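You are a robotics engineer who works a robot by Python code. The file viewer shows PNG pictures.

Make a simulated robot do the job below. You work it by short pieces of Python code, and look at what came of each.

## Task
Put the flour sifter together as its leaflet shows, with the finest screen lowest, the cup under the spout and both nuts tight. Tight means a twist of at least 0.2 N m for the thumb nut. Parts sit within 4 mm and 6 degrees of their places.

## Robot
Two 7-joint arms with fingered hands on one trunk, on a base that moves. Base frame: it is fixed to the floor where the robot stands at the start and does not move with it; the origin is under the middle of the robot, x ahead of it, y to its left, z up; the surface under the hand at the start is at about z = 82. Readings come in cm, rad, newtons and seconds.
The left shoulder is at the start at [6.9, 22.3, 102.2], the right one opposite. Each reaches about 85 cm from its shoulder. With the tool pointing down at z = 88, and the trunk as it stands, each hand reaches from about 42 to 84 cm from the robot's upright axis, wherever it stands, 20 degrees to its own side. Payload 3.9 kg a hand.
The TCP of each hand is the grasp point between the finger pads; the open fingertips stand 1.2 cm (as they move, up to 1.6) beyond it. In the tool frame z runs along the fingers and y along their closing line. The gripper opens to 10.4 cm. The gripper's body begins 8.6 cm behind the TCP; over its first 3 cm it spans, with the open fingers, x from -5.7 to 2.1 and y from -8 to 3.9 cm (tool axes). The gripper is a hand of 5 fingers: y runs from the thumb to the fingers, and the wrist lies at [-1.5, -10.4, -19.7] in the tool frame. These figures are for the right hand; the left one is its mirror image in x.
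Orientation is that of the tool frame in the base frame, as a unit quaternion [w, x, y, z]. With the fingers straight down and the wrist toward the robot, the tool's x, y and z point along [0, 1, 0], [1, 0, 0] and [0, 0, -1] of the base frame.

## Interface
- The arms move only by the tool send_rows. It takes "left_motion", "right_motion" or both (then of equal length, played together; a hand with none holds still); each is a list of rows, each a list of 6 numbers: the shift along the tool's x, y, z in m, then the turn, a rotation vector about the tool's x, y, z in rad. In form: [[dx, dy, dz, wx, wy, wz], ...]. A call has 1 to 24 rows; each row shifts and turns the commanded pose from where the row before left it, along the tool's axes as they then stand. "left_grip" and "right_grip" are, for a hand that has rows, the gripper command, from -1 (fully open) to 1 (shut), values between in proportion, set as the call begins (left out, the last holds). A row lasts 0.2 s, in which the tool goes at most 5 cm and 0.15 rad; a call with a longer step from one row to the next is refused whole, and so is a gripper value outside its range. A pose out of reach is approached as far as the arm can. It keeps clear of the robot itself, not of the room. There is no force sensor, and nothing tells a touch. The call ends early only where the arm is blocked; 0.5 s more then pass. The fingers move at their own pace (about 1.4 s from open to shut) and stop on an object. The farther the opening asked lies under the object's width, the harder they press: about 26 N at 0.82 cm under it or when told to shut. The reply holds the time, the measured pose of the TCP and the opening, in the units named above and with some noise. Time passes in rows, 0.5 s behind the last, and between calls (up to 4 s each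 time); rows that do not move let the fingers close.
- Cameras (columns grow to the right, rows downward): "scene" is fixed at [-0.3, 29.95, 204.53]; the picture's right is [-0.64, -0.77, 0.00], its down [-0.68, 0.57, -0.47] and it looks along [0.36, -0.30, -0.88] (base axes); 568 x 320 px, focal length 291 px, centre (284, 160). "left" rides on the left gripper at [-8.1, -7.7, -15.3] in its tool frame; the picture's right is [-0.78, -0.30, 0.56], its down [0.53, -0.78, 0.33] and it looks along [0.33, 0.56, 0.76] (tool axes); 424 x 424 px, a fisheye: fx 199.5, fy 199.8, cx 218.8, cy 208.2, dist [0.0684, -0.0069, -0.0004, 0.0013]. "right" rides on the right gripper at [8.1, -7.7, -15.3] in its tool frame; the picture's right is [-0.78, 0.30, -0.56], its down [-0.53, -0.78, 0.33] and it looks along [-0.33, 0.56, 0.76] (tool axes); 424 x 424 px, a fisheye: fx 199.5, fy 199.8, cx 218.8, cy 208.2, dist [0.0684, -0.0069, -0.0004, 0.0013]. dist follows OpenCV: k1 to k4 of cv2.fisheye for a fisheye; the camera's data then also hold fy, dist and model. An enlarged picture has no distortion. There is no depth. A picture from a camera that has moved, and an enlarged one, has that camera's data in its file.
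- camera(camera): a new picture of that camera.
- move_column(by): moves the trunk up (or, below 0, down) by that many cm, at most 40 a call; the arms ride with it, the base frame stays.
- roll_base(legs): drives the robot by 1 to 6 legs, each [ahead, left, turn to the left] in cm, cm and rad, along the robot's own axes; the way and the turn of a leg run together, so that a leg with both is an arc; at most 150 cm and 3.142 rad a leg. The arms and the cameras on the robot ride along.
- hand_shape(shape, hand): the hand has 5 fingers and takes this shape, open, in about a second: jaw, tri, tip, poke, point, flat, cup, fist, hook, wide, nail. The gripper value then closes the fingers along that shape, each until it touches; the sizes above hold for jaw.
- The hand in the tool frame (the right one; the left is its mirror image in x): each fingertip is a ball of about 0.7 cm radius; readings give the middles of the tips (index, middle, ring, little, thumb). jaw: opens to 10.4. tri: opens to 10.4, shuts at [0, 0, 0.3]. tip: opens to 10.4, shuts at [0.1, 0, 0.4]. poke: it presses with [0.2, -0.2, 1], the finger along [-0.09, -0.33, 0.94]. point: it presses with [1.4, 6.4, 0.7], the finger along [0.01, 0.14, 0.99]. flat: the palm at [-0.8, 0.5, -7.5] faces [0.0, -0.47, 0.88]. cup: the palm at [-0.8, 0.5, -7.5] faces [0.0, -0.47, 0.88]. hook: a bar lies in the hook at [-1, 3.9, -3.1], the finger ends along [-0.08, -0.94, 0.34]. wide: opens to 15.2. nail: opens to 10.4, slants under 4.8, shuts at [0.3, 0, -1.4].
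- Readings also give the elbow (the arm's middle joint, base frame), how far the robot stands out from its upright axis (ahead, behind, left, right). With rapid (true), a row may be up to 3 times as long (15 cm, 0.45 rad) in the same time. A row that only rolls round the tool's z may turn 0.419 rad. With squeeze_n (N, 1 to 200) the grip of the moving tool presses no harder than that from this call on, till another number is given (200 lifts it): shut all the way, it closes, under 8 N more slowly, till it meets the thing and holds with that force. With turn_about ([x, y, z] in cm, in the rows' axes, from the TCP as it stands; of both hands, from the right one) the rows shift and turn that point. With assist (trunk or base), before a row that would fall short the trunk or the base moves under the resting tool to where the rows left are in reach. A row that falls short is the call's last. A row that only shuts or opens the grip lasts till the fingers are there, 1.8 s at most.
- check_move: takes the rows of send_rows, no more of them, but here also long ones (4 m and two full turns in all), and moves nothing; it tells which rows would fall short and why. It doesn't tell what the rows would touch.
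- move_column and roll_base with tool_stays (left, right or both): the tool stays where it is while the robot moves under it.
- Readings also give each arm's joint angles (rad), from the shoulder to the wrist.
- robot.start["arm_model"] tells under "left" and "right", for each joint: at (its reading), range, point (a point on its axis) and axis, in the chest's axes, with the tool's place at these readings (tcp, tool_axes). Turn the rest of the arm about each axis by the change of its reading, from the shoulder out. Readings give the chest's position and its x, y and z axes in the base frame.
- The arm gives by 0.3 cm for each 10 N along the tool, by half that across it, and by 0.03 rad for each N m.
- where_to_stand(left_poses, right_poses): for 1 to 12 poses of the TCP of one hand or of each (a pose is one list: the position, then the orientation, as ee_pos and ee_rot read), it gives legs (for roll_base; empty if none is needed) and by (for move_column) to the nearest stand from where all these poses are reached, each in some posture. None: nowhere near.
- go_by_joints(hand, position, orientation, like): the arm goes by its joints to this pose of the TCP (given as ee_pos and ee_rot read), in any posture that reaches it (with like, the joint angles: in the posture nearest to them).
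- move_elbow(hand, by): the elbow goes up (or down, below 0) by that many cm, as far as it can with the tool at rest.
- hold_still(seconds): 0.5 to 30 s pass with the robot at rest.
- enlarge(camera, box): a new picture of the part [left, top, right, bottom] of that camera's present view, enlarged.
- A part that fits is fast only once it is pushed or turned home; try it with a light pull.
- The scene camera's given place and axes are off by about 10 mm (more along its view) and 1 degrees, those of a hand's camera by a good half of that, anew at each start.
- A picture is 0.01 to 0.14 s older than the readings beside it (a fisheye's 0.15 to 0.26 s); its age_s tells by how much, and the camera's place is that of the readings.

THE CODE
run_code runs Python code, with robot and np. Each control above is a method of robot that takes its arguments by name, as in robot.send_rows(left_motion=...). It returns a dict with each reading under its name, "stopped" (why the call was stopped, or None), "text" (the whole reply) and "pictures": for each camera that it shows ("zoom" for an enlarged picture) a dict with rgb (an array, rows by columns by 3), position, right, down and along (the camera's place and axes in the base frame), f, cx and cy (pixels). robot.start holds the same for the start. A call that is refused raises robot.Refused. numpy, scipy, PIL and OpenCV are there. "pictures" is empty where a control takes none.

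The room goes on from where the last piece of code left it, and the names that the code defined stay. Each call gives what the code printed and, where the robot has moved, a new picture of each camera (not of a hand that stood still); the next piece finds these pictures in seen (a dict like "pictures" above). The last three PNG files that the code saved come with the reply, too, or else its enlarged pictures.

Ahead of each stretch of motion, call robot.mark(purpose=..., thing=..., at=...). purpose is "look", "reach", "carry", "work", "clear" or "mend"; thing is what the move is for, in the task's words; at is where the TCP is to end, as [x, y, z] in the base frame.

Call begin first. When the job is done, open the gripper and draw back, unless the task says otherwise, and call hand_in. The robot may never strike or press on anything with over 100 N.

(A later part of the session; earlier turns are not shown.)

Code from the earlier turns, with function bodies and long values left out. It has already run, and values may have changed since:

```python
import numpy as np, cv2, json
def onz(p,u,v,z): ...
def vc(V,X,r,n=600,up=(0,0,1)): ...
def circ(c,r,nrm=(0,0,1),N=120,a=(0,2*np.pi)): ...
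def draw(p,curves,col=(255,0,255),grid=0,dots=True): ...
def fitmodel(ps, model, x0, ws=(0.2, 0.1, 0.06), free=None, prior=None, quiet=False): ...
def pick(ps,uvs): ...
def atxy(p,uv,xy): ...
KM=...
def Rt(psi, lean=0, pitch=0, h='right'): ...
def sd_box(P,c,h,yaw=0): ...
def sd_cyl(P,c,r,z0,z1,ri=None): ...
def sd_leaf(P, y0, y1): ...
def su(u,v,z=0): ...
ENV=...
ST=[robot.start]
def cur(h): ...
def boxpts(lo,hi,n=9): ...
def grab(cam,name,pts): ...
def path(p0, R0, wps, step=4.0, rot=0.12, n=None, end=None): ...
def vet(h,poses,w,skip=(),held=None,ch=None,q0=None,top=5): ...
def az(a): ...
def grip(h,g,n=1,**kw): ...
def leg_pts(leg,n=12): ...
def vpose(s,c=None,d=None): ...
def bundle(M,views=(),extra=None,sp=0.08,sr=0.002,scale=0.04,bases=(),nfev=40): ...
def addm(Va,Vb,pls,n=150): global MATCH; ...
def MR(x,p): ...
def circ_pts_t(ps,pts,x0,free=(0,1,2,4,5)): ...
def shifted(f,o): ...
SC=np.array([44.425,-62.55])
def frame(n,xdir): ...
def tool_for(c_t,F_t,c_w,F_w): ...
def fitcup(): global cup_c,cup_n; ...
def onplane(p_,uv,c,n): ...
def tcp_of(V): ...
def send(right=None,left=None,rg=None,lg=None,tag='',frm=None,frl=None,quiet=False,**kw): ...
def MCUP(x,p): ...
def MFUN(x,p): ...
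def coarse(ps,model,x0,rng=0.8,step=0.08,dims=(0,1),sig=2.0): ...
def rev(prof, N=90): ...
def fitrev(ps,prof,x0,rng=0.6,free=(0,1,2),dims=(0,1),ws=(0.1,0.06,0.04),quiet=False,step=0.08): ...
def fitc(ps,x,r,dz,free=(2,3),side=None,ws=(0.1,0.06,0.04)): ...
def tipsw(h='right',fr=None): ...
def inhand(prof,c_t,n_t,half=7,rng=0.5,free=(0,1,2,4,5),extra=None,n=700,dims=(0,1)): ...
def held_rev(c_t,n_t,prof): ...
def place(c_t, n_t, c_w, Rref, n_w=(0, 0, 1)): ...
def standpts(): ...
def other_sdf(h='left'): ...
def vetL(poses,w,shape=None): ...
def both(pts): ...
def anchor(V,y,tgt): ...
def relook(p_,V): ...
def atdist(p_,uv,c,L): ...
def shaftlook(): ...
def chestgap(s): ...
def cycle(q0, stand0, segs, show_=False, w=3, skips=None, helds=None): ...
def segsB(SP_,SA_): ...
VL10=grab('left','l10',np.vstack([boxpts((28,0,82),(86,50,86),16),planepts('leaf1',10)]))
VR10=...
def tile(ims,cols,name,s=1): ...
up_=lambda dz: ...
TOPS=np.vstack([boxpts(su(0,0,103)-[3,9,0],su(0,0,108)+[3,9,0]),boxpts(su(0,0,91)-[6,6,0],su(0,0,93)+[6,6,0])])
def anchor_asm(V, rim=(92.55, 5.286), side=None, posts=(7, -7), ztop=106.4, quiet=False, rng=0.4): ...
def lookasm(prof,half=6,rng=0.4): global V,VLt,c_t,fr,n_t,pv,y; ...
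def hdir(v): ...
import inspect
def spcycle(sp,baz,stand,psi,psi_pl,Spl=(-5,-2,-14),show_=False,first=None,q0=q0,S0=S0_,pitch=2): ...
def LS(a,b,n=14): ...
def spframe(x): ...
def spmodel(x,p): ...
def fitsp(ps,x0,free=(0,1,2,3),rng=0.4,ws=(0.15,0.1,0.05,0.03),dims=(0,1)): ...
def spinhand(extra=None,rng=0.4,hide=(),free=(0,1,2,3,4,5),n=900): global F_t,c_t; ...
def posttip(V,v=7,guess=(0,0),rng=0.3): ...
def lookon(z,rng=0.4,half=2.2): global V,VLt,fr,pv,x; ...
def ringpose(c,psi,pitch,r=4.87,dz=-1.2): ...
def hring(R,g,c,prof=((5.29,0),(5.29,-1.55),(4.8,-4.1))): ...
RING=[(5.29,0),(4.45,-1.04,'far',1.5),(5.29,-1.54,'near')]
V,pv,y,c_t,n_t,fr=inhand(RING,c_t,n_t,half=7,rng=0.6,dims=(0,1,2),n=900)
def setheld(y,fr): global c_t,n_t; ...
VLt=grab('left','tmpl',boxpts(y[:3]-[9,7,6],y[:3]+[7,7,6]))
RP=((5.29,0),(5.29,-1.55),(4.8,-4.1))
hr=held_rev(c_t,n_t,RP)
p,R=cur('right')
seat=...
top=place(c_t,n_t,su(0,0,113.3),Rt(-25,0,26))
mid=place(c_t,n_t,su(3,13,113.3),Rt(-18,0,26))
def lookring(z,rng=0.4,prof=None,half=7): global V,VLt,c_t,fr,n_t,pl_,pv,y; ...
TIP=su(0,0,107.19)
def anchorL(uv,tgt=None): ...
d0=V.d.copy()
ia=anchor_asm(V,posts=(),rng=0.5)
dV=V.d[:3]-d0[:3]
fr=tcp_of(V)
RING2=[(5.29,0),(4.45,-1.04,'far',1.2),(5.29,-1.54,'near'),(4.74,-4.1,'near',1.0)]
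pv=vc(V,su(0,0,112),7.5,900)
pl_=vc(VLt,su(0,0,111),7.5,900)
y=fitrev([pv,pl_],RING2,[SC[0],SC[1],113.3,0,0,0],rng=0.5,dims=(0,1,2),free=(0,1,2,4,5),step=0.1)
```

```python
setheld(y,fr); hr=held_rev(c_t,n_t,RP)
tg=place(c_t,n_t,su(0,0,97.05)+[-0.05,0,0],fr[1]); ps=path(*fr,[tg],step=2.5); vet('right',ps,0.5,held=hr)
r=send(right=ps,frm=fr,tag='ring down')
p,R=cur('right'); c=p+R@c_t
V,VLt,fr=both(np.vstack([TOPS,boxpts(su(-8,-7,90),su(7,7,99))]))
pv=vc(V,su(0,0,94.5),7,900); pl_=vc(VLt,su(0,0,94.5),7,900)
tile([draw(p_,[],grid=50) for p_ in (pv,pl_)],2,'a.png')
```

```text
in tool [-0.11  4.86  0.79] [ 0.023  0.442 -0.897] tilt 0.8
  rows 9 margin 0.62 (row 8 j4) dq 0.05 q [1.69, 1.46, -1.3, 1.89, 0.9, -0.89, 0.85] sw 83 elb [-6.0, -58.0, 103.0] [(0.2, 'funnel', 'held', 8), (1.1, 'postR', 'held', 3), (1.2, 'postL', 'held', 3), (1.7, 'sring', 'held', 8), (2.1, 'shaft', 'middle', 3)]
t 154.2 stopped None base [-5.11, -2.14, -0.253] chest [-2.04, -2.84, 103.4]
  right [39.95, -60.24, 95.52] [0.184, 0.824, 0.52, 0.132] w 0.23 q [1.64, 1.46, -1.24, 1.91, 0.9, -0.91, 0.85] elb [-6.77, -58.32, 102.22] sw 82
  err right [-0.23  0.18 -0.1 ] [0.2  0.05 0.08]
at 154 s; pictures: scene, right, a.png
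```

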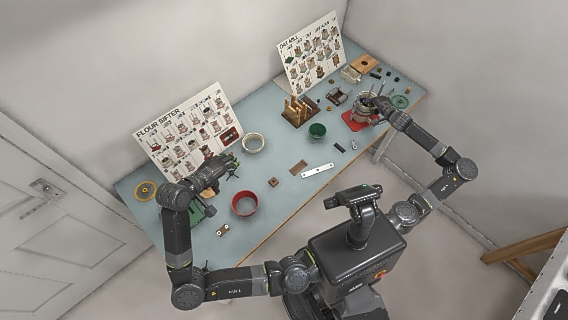

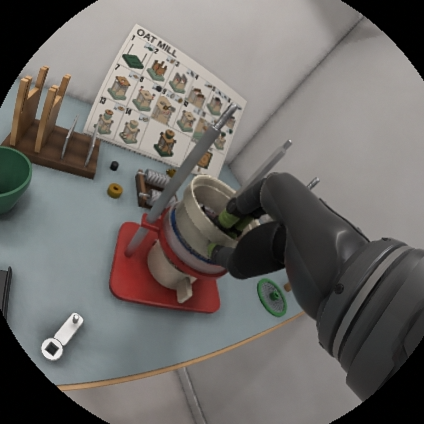

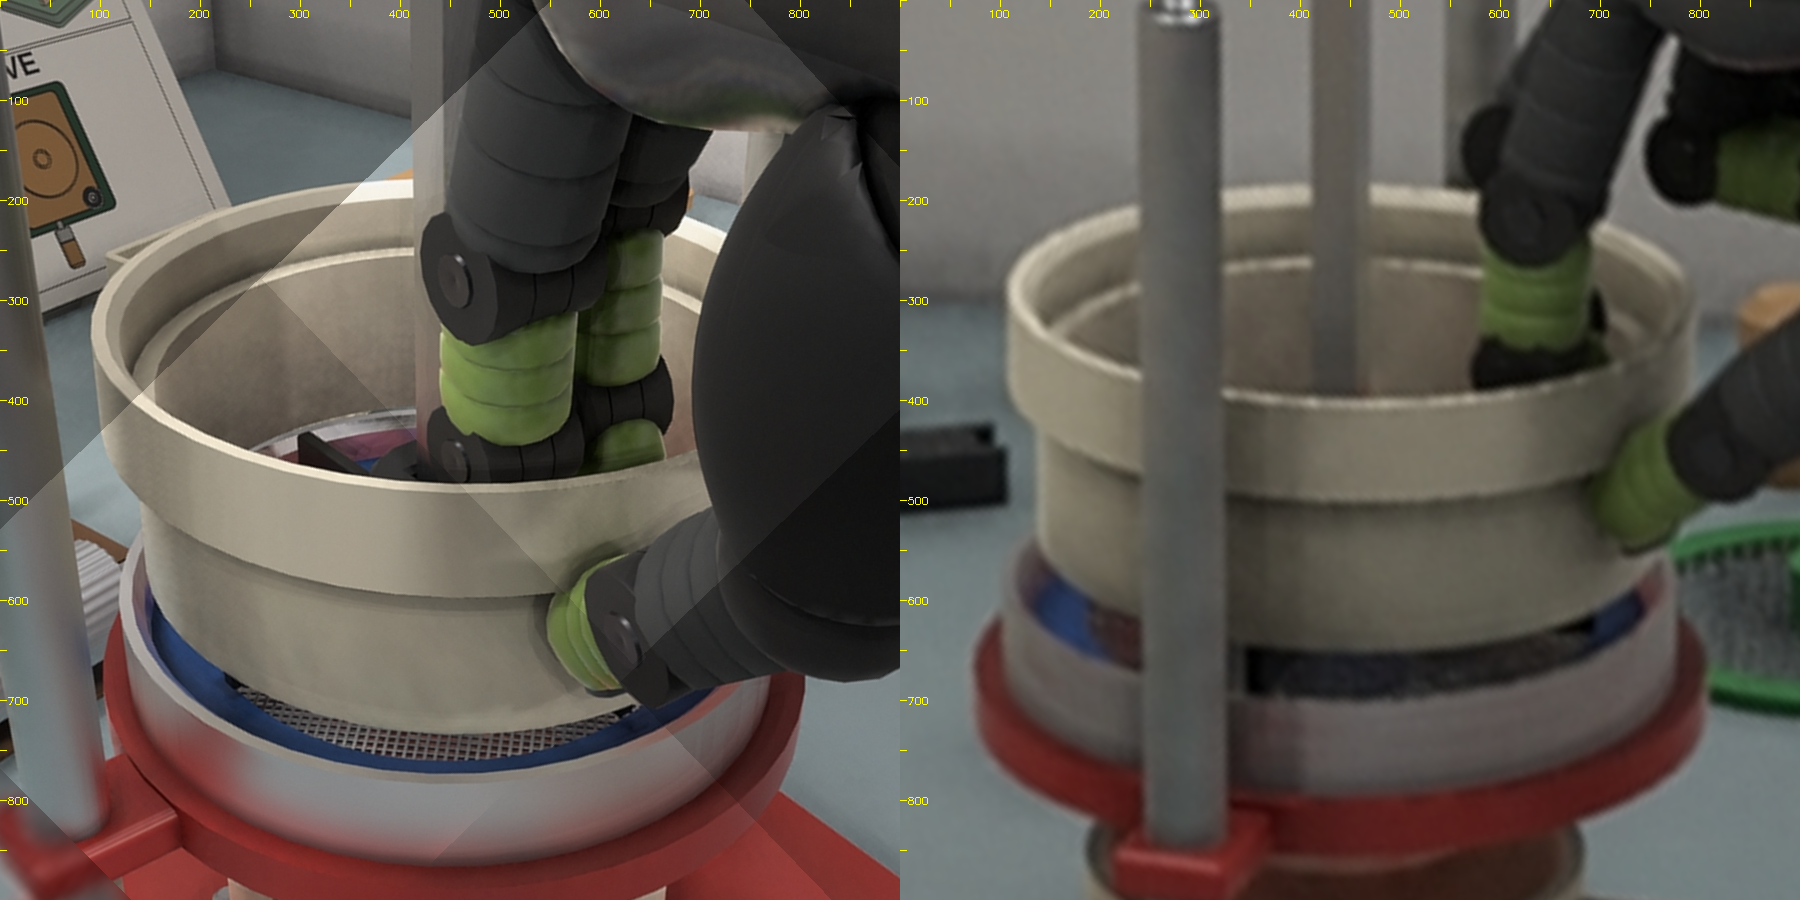

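```python
def sil(c,r,z0,z1,n,cam,N=10):
    # the two side silhouettes of a cylinder
    v=cam-c; v=v-n*(v@n); d=np.linalg.norm(v); v/=d; w=np.cross(n,v); a=np.arccos(r/d)
    return [LS(c+r*(np.cos(a)*v+s*np.sin(a)*w)+n*z0,c+r*(np.cos(a)*v+s*np.sin(a)*w)+n*z1,N) for s in (1,-1)]
def revs(prof,cyl):
    m0=rev(prof)
    def m(x,p):
        n=np.array([x[4],x[5],1.]); n/=np.linalg.norm(n); o=m0(x,p)
        for r_,z0,z1 in cyl: o+=sil(np.array(x[:3]),r_,z0,z1,n,p['position'],20)
        return o
    return m
def fitm(ps,m,x0,rng=0.4,free=(0,1,2),dims=(0,1,2),ws=(0.1,0.06,0.04),step=0.08,prior=None,quiet=True):
    x0=np.array(list(x0[:3])+[0]+(list(x0[4:6]) if len(x0)>=6 else [0,0]),float)
    for p in ps: p['c0']=x0[:3].copy()
    if rng is not None: x0=coarse(ps,m,x0,rng,step,dims)
    return fitmodel(ps,m,x0,ws,free=free,quiet=quiet,prior=prior)
mFun=revs([(5.286,0,'near',1.5),(5.286,-1.45,'near',1.3),(5.78,-1.45,'near',1.5)],[(5.286,-0.2,-1.2)])
mRing=revs([(5.29,0),(4.45,-1.04,'far',1.2),(5.29,-1.54,'near'),(4.74,-4.1,'near',1.2)],[(5.29,-0.2,-1.3),(4.76,-2.2,-3.6)])
def anchor_on(V,m,c,half=7,rng=0.4):
    p=vc(V,c,half,800); ax=np.array(p['along']); X=np.array(c,float)
    yb=fitm([p],m,c,rng=rng,dims=(0,1,2),step=0.1,prior=lambda x:np.array([0.5*(x[:3]-X)@ax])); anchor(V,yb,c); print('anchor',np.round(X-yb[:3],2)); return yb
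def stackfit(mB,cB,mH,y0,zc,rng=0.4,name='a.png'):
    global y,fr,pv,pl_
    for W_ in (V,VLt): anchor_on(W_,mB,cB)
    fr=tcp_of(V); pv=vc(V,su(0,0,zc),7.3,900); pl_=vc(VLt,su(0,0,zc),7.3,900)
    y=fitm([pv,pl_],mH,y0,rng=rng,free=(0,1,2,4,5),step=0.1,quiet=False); print('offset',np.round(y[:2]-cB[:2],2),'z',round(y[2],2),'tilt',np.round(np.degrees(y[4:6]),1))
    xb=np.r_[cB,0,0,0]
    tile([draw(p_,[a for a,b in mH(y,p_)+mB(xb,p_)],grid=50) for p_ in (pv,pl_)],2,name)
stackfit(mFun,su(0,0,92.55),mRing,su(0,0,97.15),94.5)
```

```text
anchor [-0.03  0.02 -0.05]
anchor [-0.18 -0.   -0.06]
fit [ 4.4178e+01 -6.2474e+01  9.7131e+01  0.0000e+00 -1.1000e-02  2.0000e-03] med 0.018 inl 0.64
offset [-0.25  0.08] z 97.13 tilt [-0.6  0.1]
at 154 s; pictures: a.png
```

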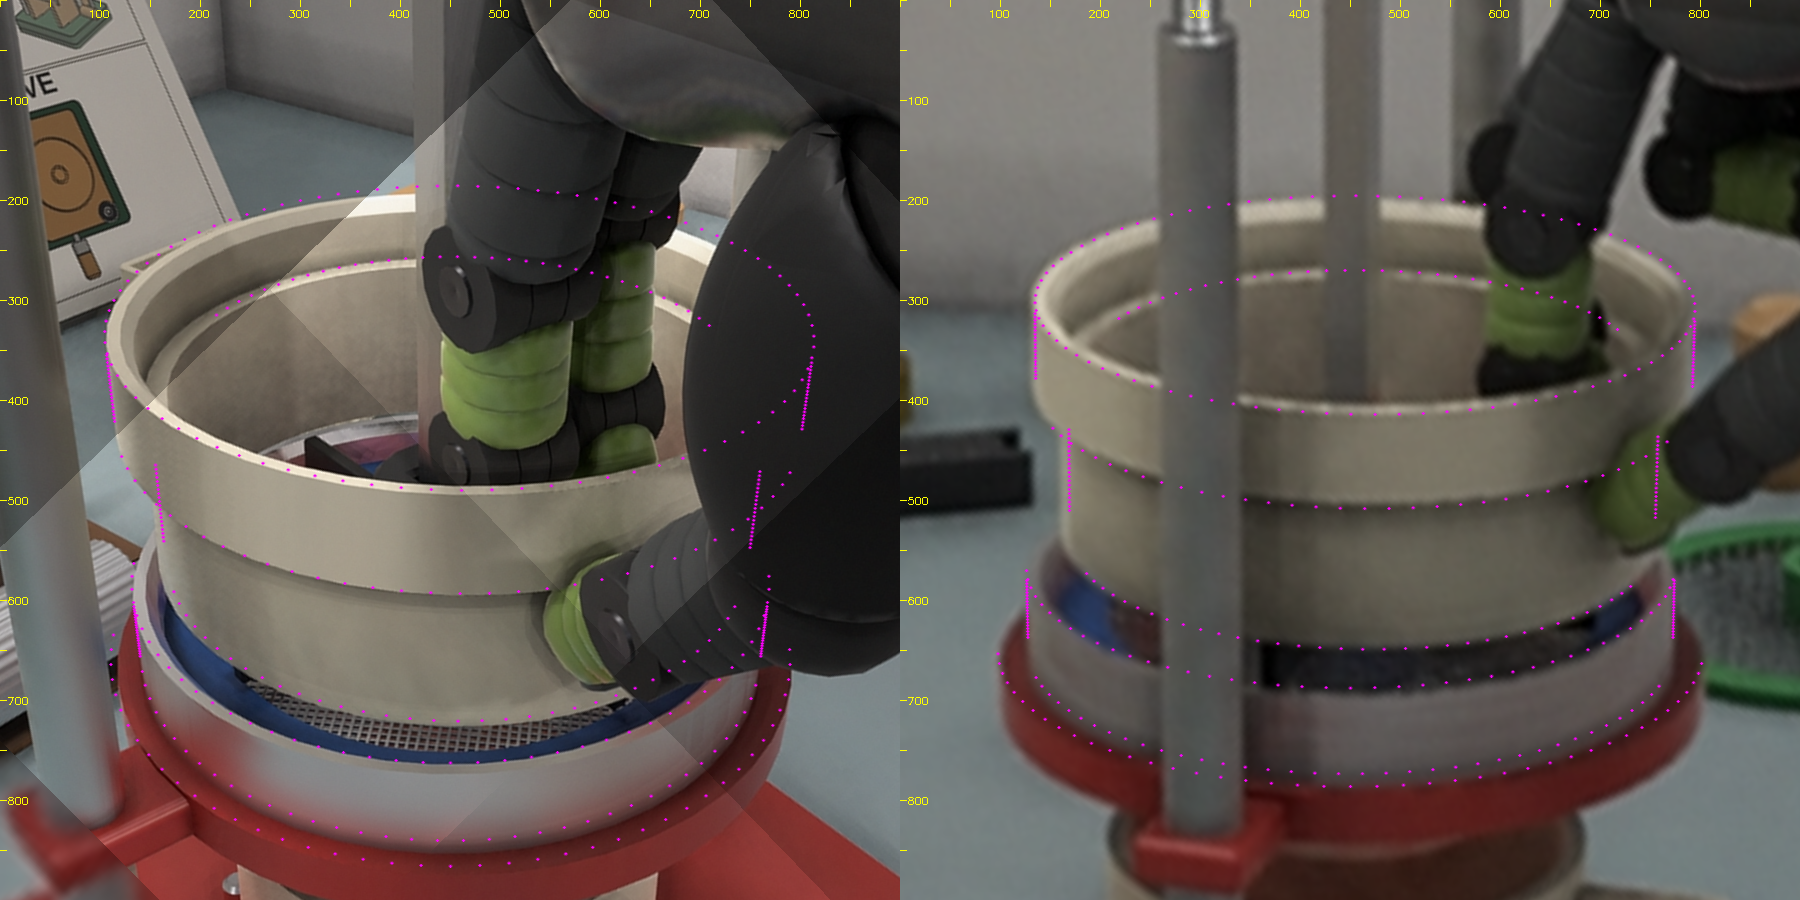

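```python
p,R=fr; d=np.array([0.21,-0.05,0])
r=send(right=[(p+d+[0,0,-0.2],R),(p+d+[0,0,-0.55],R),(p+d+[0,0,-0.9],R),(p+d+[0,0,-1.15],R)],frm=fr,tag='ring in')
V,VLt,fr=both(np.vstack([boxpts(su(-8,-7,90),su(7,7,99))]))
mRing=revs([(5.29,0),(4.45,-1.04,'far',1.2),(5.29,-1.54,'near')],[(5.29,-0.2,-1.3),(4.82,-2.2,-3.0)])
stackfit(mFun,su(0,0,92.55),mRing,su(0,0,96.0),94.5)
```

```text
t 155.5 stopped None base [-5.11, -2.14, -0.253] chest [-2.05, -2.82, 103.4]
  right [40.17, -60.3, 94.49] [0.184, 0.824, 0.519, 0.132] w 0.23 q [1.62, 1.46, -1.25, 1.9, 0.87, -0.88, 0.87] elb [-6.71, -58.1, 102.49] sw 83
  err right [-0.02 -0.02 -0.01] [ 0.07 -0.04 -0.03]
anchor [ 0.27 -0.23 -0.39]
anchor [-0.15 -0.16 -0.01]
fit [ 4.4391e+01 -6.2561e+01  9.5997e+01  0.0000e+00 -2.0000e-03  5.0000e-03] med 0.016 inl 0.66
offset [-0.03 -0.01] z 96.0 tilt [-0.1  0.3]
at 156 s; pictures: scene, right, a.png
```

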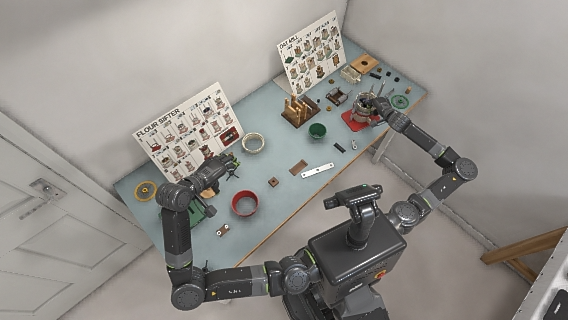

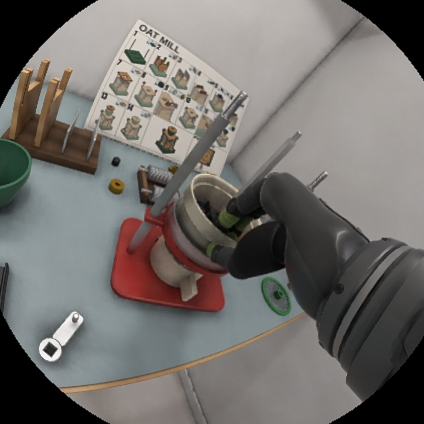

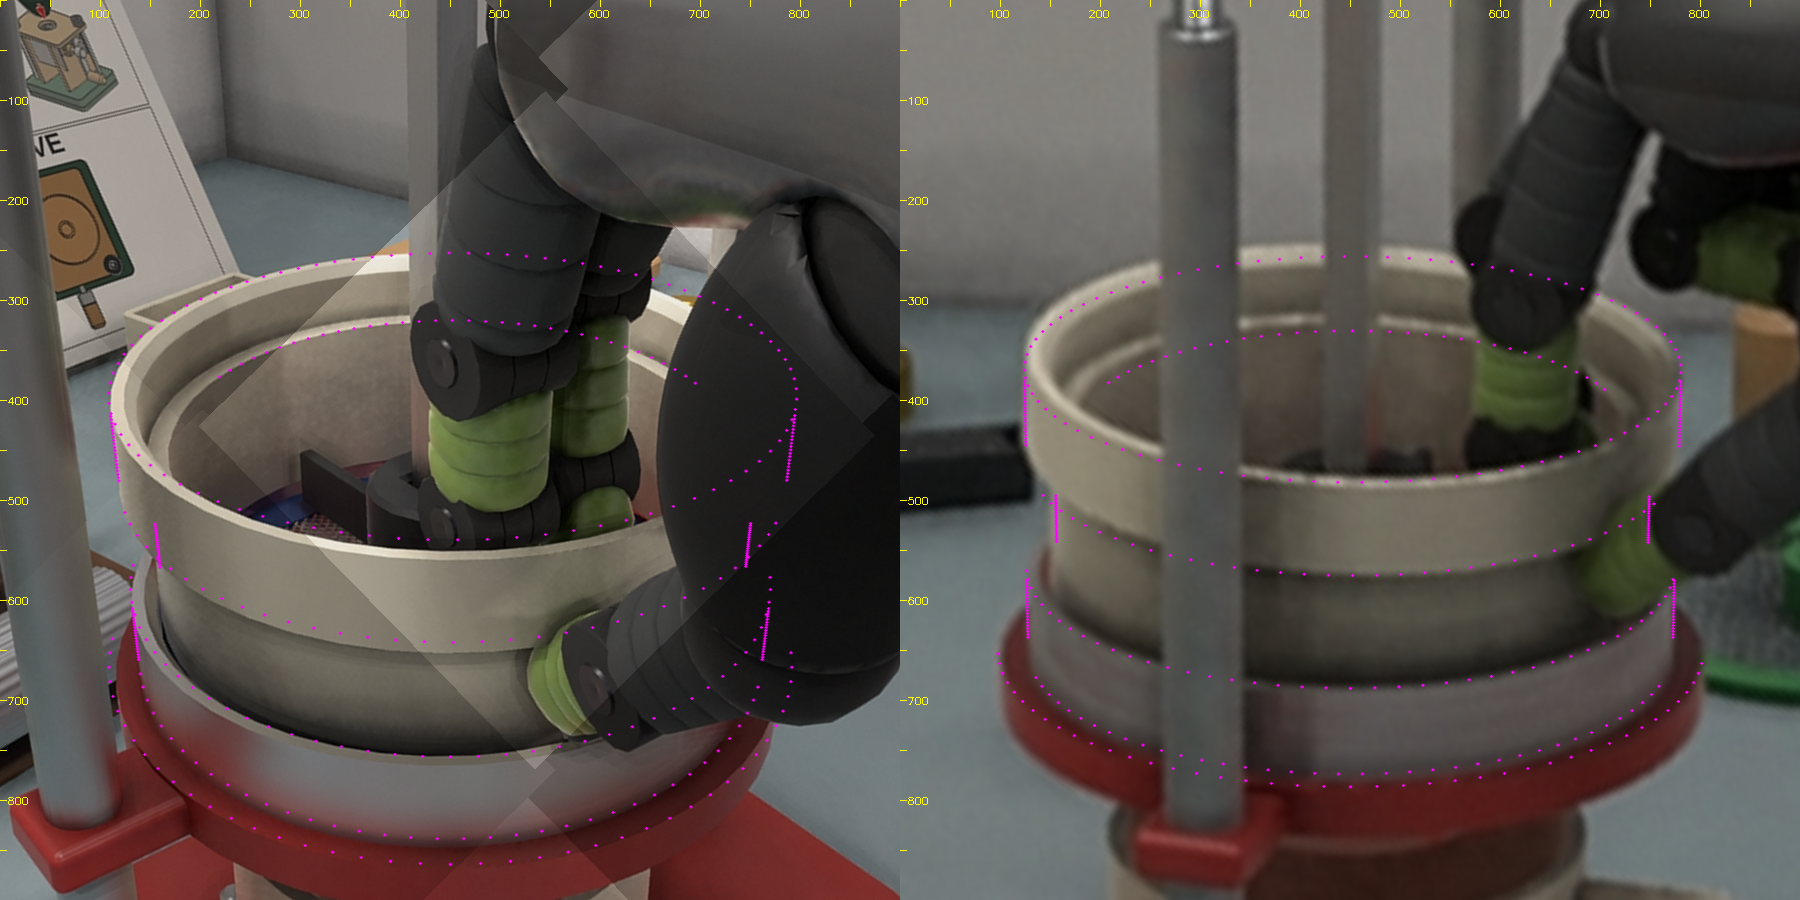

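```python
pz=vc(V,su(2.5,0.5,92.2),2.5,800)
for p_ in (pv,pl_):
    yy=fitm([p_],mRing,y,rng=0.2,free=(0,1,2,4,5),step=0.05,ws=(0.2,0.1,0.06,0.04),quiet=False); print(np.round(np.degrees(yy[4:6]),1))
tile([draw(pz,[circ(su(0,0,91.8),4.45),circ(su(0,0,91.8),4.0)],grid=50),draw(pl_,[a for a,b in mRing(yy,pl_)])],2,'a.png')
```

```text
fit [ 4.4306e+01 -6.2506e+01  9.5969e+01  0.0000e+00 -1.6000e-02  1.2000e-02] med 0.008 inl 0.87
[-0.9  0.7]
fit [ 4.4237e+01 -6.1925e+01  9.6328e+01  0.0000e+00 -4.2000e-02  1.0000e-03] med 0.014 inl 0.7
[-2.4  0.1]
at 156 s; pictures: a.png
```

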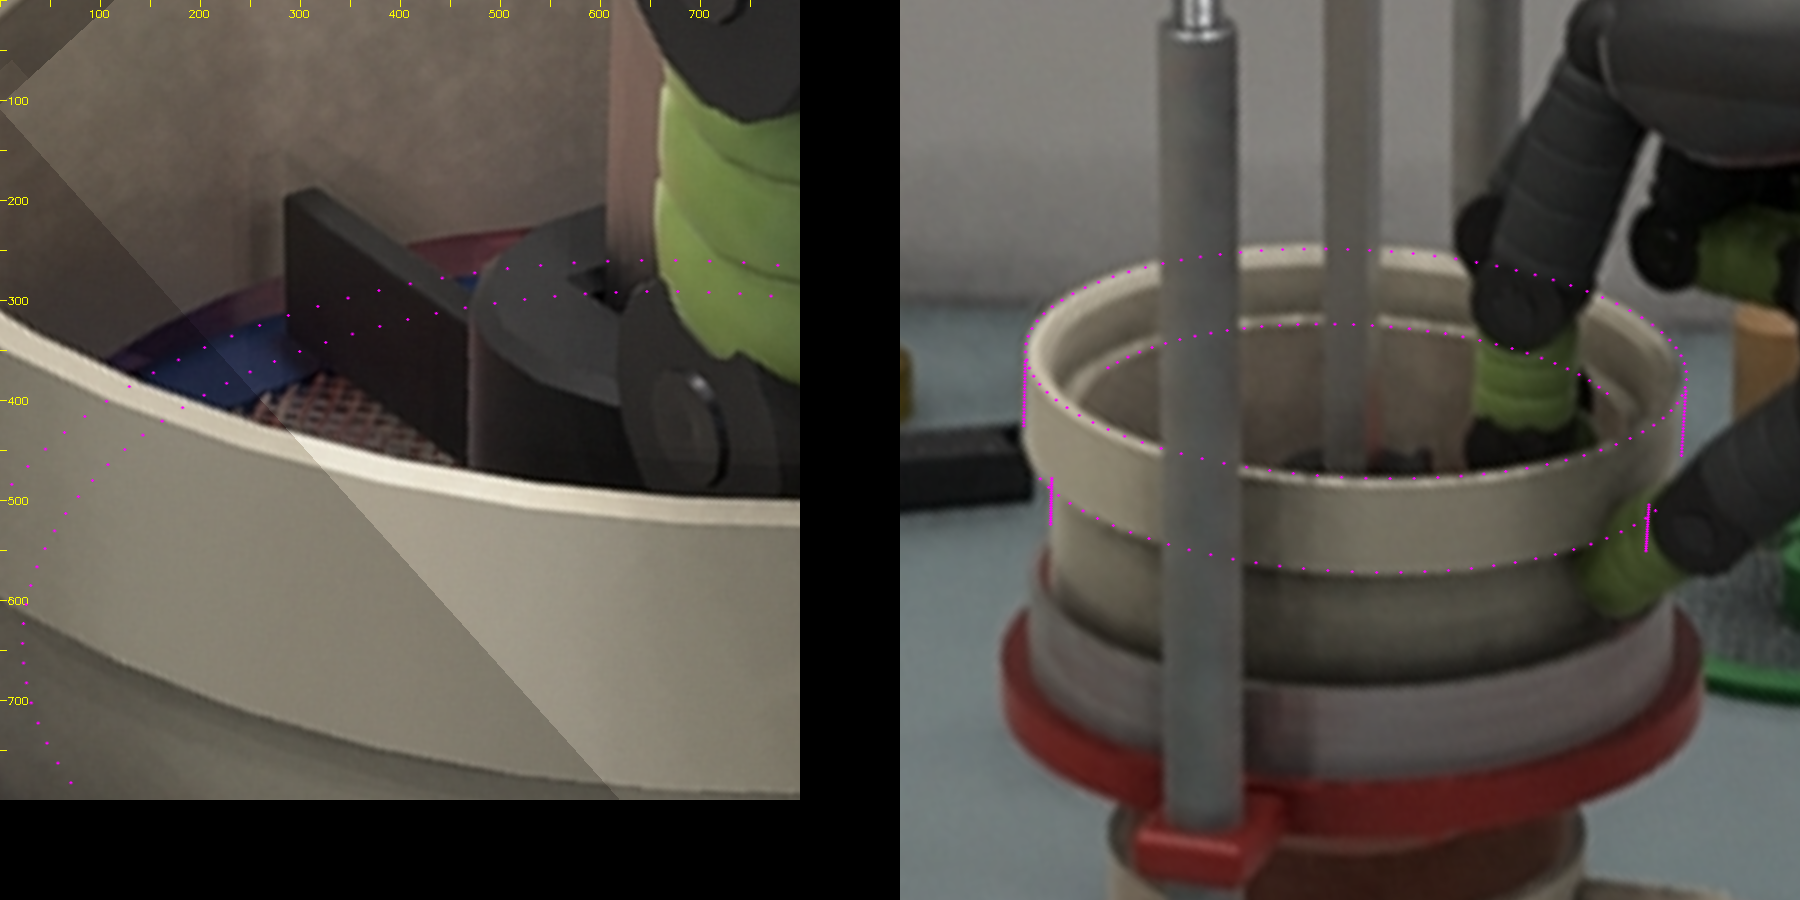

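```python
p,R=fr; d=-az(-35)*0.12
r=send(right=[(p+d,R),(p+d+[0,0,-0.08],R)],frm=fr,tag='ring ease')
V,VLt,fr=both(np.vstack([boxpts(su(-8,-7,90),su(7,7,99))]))
tile([draw(vc(W_,su(0,0,94.5),7.3,900),[],grid=50) for W_ in (V,VLt)],2,'a.png')
```

```text
t 156.2 stopped None base [-5.11, -2.15, -0.253] chest [-2.05, -2.82, 103.4]
  right [39.98, -60.36, 94.52] [0.185, 0.824, 0.519, 0.132] w 0.17 q [1.62, 1.47, -1.24, 1.91, 0.87, -0.88, 0.87] elb [-6.71, -58.33, 102.47] sw 83
  err right [-0.5   0.16  0.5 ] [ 0.05 -0.11 -0.07]
at 156 s; pictures: scene, a.png
```

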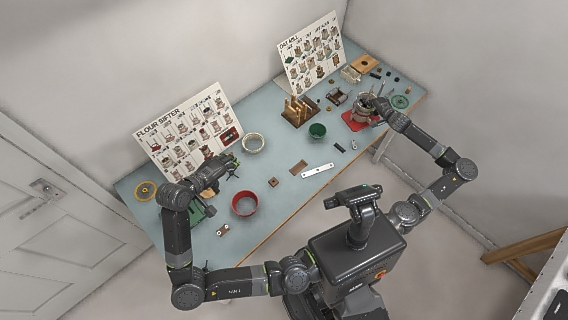

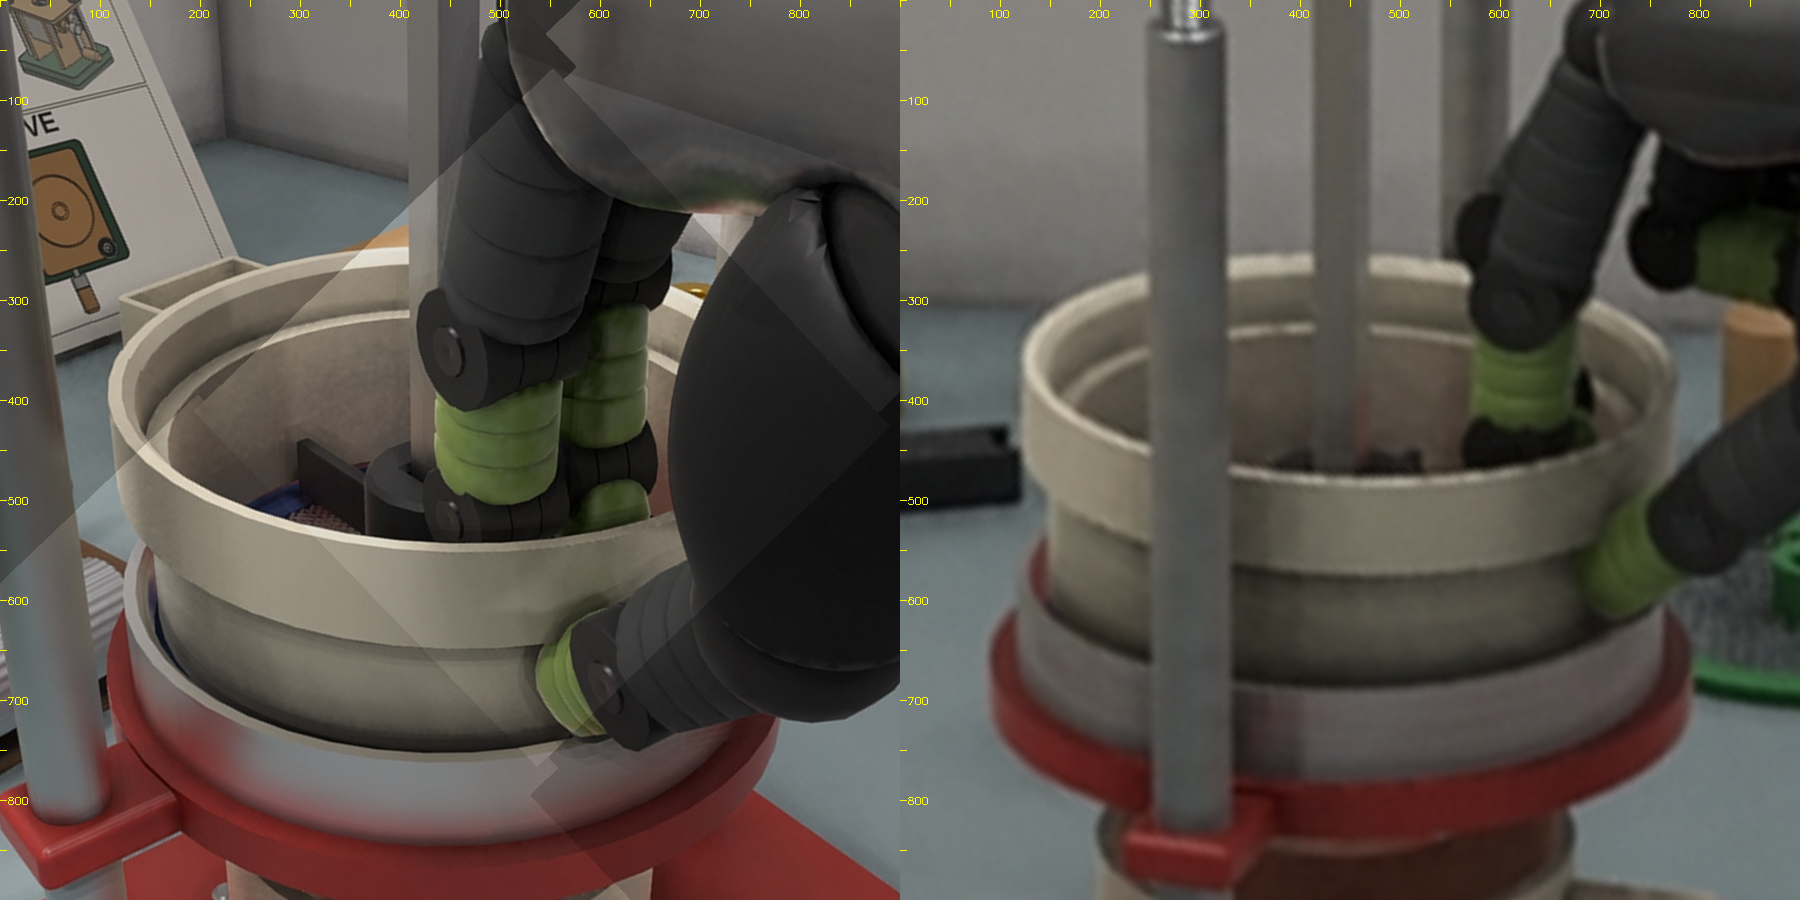

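```python
p,R=cur('right')
robot.mark(purpose='clear',thing='first ring',at=[float(v) for v in p+[-4,3,17]])
grip('right',0.48)
V,VLt,fr=both(np.vstack([boxpts(su(-8,-7,90),su(7,7,99))]))
tile([draw(vc(W_,su(0,0,94.5),7.3,900),[],grid=50) for W_ in (V,VLt)],2,'a.png')
```

```text
grip t 158.2 None w 2.53 [[0.77, 2.03, 0.42], [-0.67, 2.08, 0.39], [-2.57, -0.78, -5.63], [-3.59, -0.7, -6.22], [0.02, -2.08, 0.23]]
at 158 s; pictures: scene, right, a.png
```

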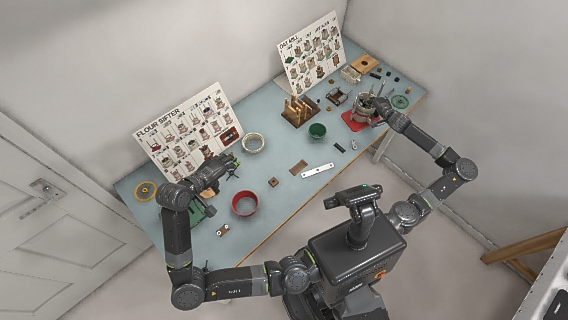

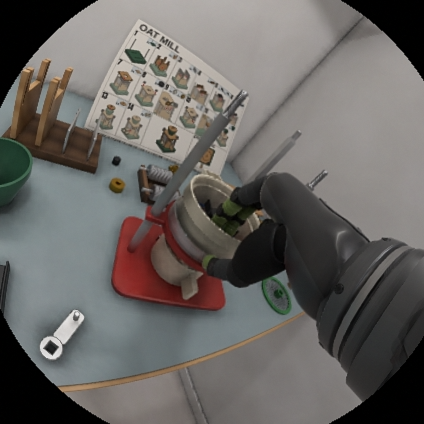

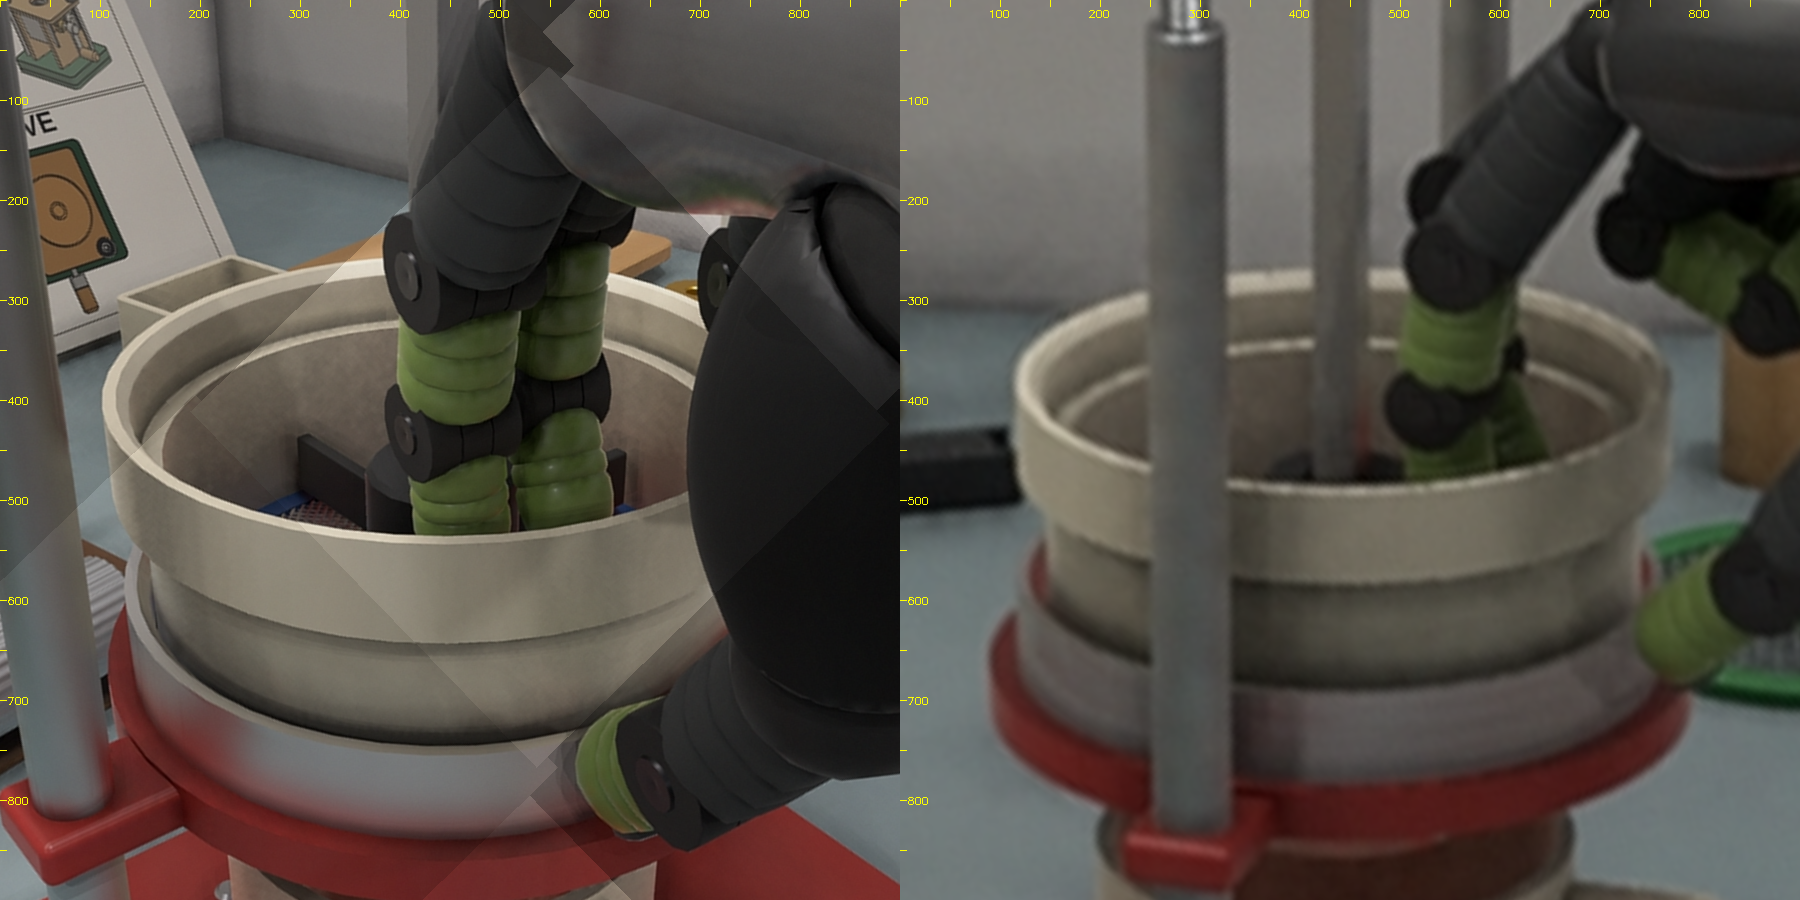

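```python
ENV['ring1']=lambda P:sd_cyl(P,SC,5.3,92.5,95.9,4.45)
VL20=grab('left','l20',np.vstack([boxpts([28,0,82],[88,50,84],15)]))
for k in ('VL10','VR10'): print(k, np.round(globals()[k].pose()[0],1))
print(np.round(VL20.pose()[0],1))
Y0=np.array([79.1,43.8,82.3])
tile([draw(vc(W_,Y0,9,620),[circ(Y0,4.83)],grid=50) for W_ in (VL10,VR10,VL20)]+[draw(vc(W_,np.array([55,25,83]),30,620),[],grid=50) for W_ in (VL10,VR10,VL20)],3,'a.png')
```

```text
VL10 [ 24.1  55.9 128.5]
VR10 [ 62.1  -4.8 127.6]
[ 31.3  26.7 128.4]
at 158 s; pictures: a.png
```

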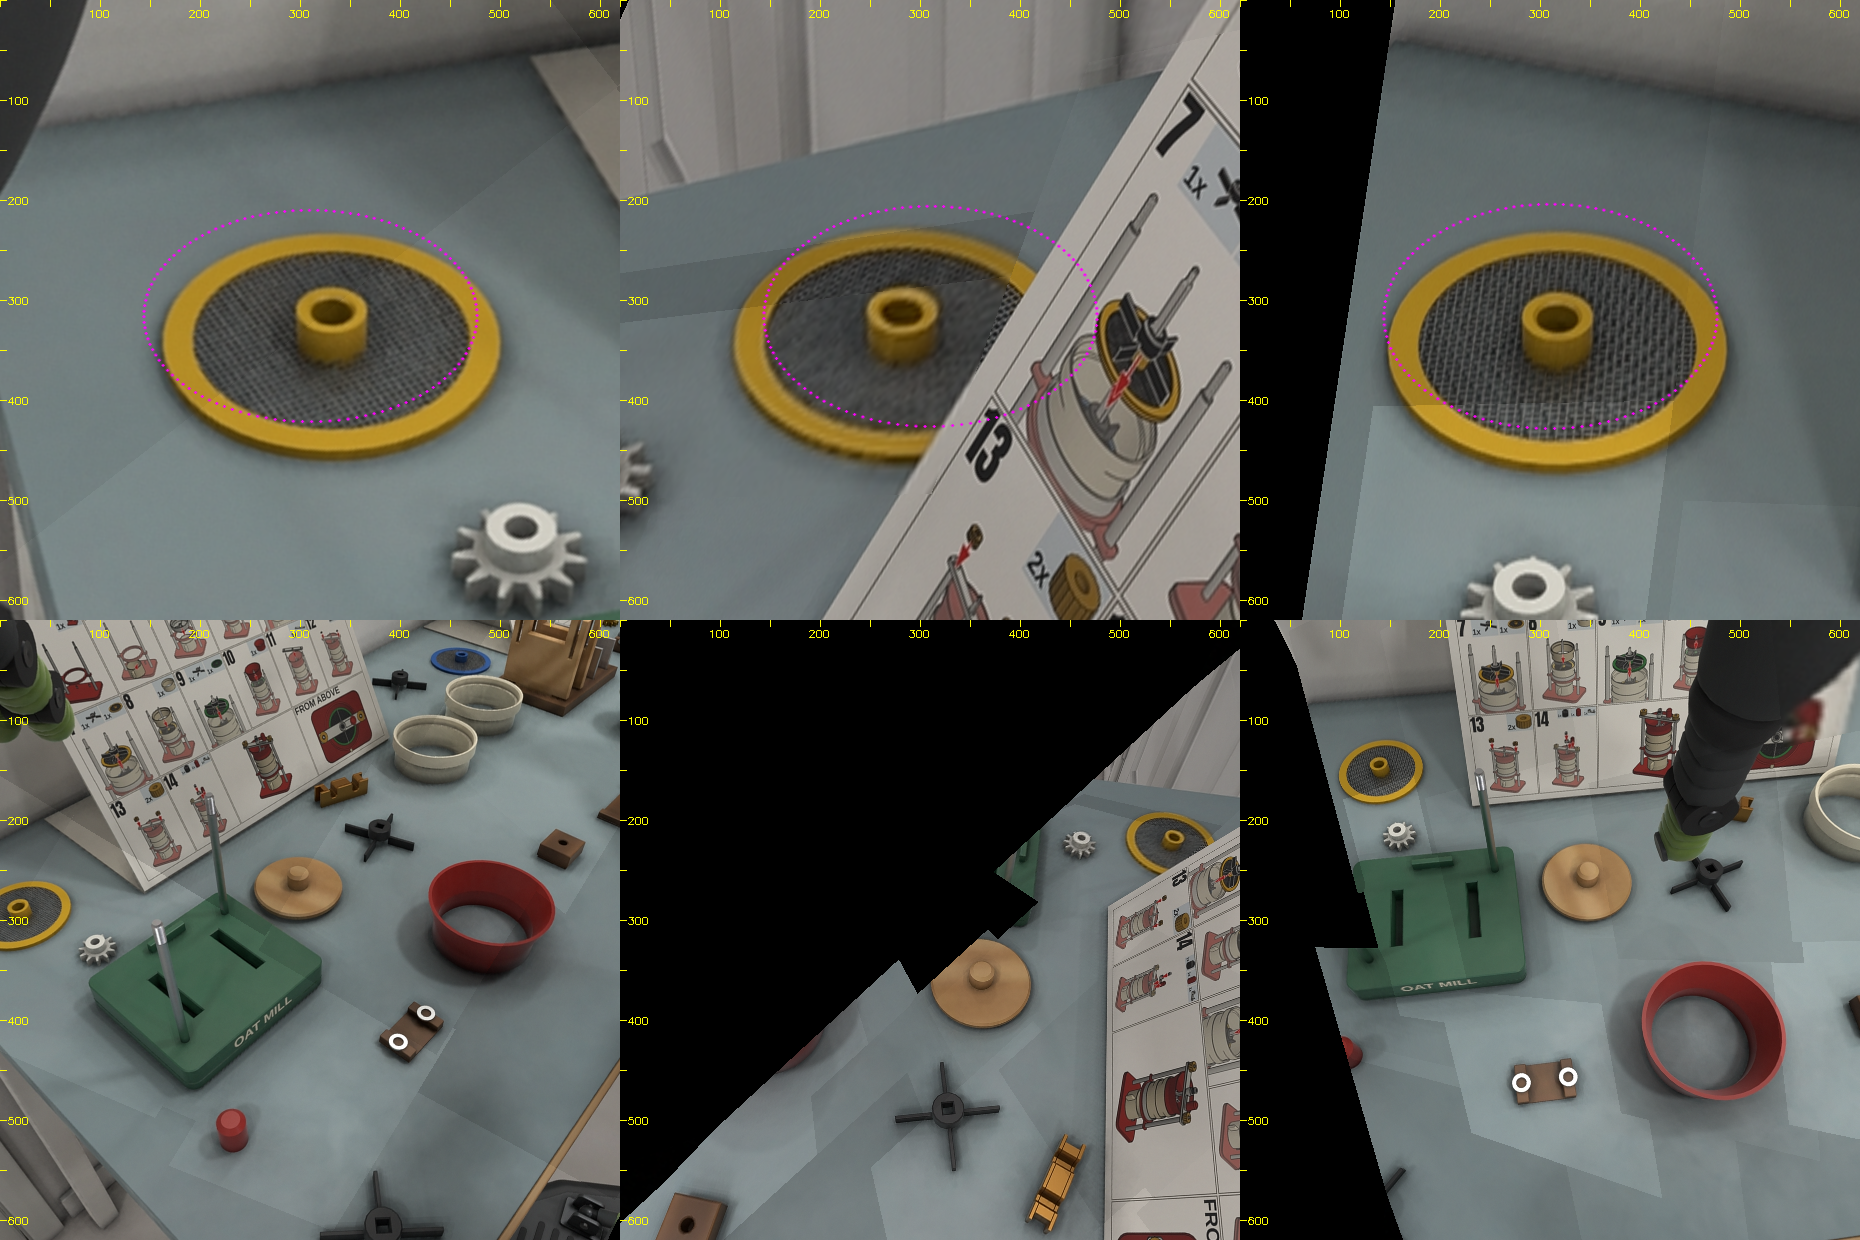

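```python
P1=[vc(W_,Y0,9,620) for W_ in (VL10,VR10,VL20)]; P2=[vc(W_,np.array([55,25,83]),30,620) for W_ in (VL10,VR10,VL20)]
Yh=pick(P1,[(332,311),(282,311),(318,316)])
print('oat post 1'); o1=pick([P2[0],P2[2]],[(210,177),(240,152)]); 
print('post 2 base',onz(P2[0],183,417,84.0)); b2_=onz(P2[0],183,417,84.0); print('top',atxy(P2[0],(158,305),b2_))
print('post1 base',pick([P2[0],P2[2]],[(224,291),(254,250)]))
print('leaflet corner',pick([P2[0],P2[2]],[(145,270),(231,185)]))
print('spider B',pick(P2,[(379,207),(328,488),(470,246)]))
print('gear',pick(P1[::2],[(519,526),(290,585)]))
print('knob',onz(P2[0],231,498,85.1))
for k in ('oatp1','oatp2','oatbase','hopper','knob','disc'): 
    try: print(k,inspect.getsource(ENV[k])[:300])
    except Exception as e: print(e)
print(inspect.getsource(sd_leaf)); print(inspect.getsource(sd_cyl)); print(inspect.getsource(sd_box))
print({k:v for k,v in ST[0].items() if 'stand' in k or 'out' in k})
```

```text
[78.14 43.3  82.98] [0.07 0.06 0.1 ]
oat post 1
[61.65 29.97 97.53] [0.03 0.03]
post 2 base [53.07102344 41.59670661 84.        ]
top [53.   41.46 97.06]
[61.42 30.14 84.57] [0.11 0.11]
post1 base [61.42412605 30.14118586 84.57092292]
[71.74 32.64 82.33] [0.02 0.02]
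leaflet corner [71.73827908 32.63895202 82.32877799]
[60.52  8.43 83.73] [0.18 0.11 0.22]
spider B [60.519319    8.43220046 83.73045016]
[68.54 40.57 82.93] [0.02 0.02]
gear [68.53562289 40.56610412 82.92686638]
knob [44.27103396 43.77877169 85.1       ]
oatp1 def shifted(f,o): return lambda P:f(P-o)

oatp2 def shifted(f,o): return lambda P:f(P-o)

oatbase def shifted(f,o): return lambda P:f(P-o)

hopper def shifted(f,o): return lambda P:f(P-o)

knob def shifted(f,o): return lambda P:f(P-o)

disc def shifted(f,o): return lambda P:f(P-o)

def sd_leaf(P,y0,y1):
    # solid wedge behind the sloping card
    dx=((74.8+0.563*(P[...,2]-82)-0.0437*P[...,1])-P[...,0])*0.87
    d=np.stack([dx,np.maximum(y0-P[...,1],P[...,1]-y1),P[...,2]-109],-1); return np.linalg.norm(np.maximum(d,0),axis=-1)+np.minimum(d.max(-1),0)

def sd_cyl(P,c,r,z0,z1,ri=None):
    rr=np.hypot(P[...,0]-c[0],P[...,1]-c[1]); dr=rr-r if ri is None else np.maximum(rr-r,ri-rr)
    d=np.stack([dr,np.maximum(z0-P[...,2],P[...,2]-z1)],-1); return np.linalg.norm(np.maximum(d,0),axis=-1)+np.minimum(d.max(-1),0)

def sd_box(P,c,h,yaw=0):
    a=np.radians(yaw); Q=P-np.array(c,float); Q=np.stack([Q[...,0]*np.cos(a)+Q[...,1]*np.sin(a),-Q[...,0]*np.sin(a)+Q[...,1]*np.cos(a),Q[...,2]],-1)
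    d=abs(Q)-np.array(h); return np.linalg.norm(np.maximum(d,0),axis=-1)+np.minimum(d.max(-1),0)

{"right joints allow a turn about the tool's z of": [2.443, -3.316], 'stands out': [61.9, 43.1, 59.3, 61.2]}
at 158 s; pictures: none, as the robot has not moved
```

```python
ENV['oatp1']=lambda P:sd_cyl(P,(61.55,30.05),0.5,82,97.5); ENV['oatp2']=lambda P:sd_cyl(P,(53.0,41.5),0.5,82,97.3)
ENV['leaf1']=lambda P:sd_leaf(P+[1.5,0,0],-9.5,33.0); ENV['gear']=lambda P:sd_cyl(P,(68.5,40.6),2,81,83.1)
print({k:v for k,v in ST[0].items() if k not in('pictures','text')})
print(robot.start['text'][:1500])
print(KM['right']['lim'])
```

```text
{'stopped': None, 'time': 158.2, 'left_ee_pos': [43.05, 16.59, 116.98], 'left_ee_rot': [0.171, 0.976, 0.134, 0.025], 'left_width': 10.35, 'left_shape': 'jaw', 'left_fingertips': [[-0.59, 5.79, 0.25], [1.14, 5.93, 0.45], [2.81, 6.0, 0.06], [4.29, 5.69, -1.89], [0.04, -5.89, 0.1]], 'left_joint angles': [2.349, 1.262, -1.279, 1.606, 2.313, -1.485, -0.37], 'left_elbow': [23.85, 45.22, 109.65], 'right_ee_pos': [40.02, -60.28, 94.41], 'right_ee_rot': [0.184, 0.824, 0.519, 0.132], 'right_width': 2.53, 'right_shape': 'tri', 'right_fingertips': [[0.77, 2.03, 0.42], [-0.67, 2.08, 0.39], [-2.57, -0.78, -5.63], [-3.59, -0.7, -6.22], [0.02, -2.08, 0.23]], 'right_joint angles': [1.618, 1.468, -1.246, 1.913, 0.869, -0.876, 0.876], 'right_elbow': [-6.71, -58.33, 102.47], "right joints allow a turn about the tool's z of": [2.443, -3.316], 'trunk travel left (down, up)': [-15.4, 23.8], 'robot x, y, heading': [-5.11, -2.14, -0.253], 'stands out': [61.9, 43.1, 59.3, 61.2], 'chest position': [-2.04, -2.84, 103.4], 'chest axes': [[0.9494, -0.2417, -0.2008], [0.2468, 0.9691, 0.0002], [0.1945, -0.0497, 0.9796]]}
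time: 0.0
left_ee_pos: [50.32, -4.82, 110.28]
left_ee_rot: [-0.002, 0.707, 0.707, 0.0]
left_width: 10.37
left_shape: jaw
left_fingertips: [[-0.59, 5.79, 0.25], [1.14, 5.93, 0.45], [2.81, 6.0, 0.06], [4.29, 5.69, -1.89], [0.04, -5.89, 0.1]]
left_joint angles: [2.098, 0.047, -1.035, 1.443, 1.14, -2.011, 1.211]
left_elbow: [37.74, 22.06, 113.37]
right_ee_pos: [36.03, -49.65, 112.6]
right_ee_rot: [-0.001, 0.707, 0.707, -0.001]
right_width: 10.37
right_shape: jaw
right_fingertips: [[0.63, 5.78, 0.29], [-1.14, 5.87, 0.46], [-2.85, 5.89, 0.01], [-4.28, 5.65, -1.85], [-0.01, -5.86, 0.26]]
right_joint angles: [0.668, 1.815, 0.361, 1.655, 1.827, -1.716, 0.169]
right_elbow: [4.54, -53.89, 110.93]
trunk travel left (down, up): [-15.0, 24.1]
robot x, y, heading: [0.42, 0.17, -0.001]
stands out: [57.8, 43.2, 28.9, 60.6]
chest position: [3.04, -0.26, 103.04]
chest axes: [[0.9783, 0.0005, -0.207], [0.0, 1.0, 0.0024], [0.207, -0.0024, 0.9783]]
[[-1.15192  2.96706]
 [-0.40143  2.56563]
 [-2.56563  2.56563]
 [ 0.03491  2.51327]
 [-2.86234  2.86234]
 [-2.00713  2.00713]
 [-3.00197  3.00197]]
at 158 s; pictures: none, as the robot has not moved
```

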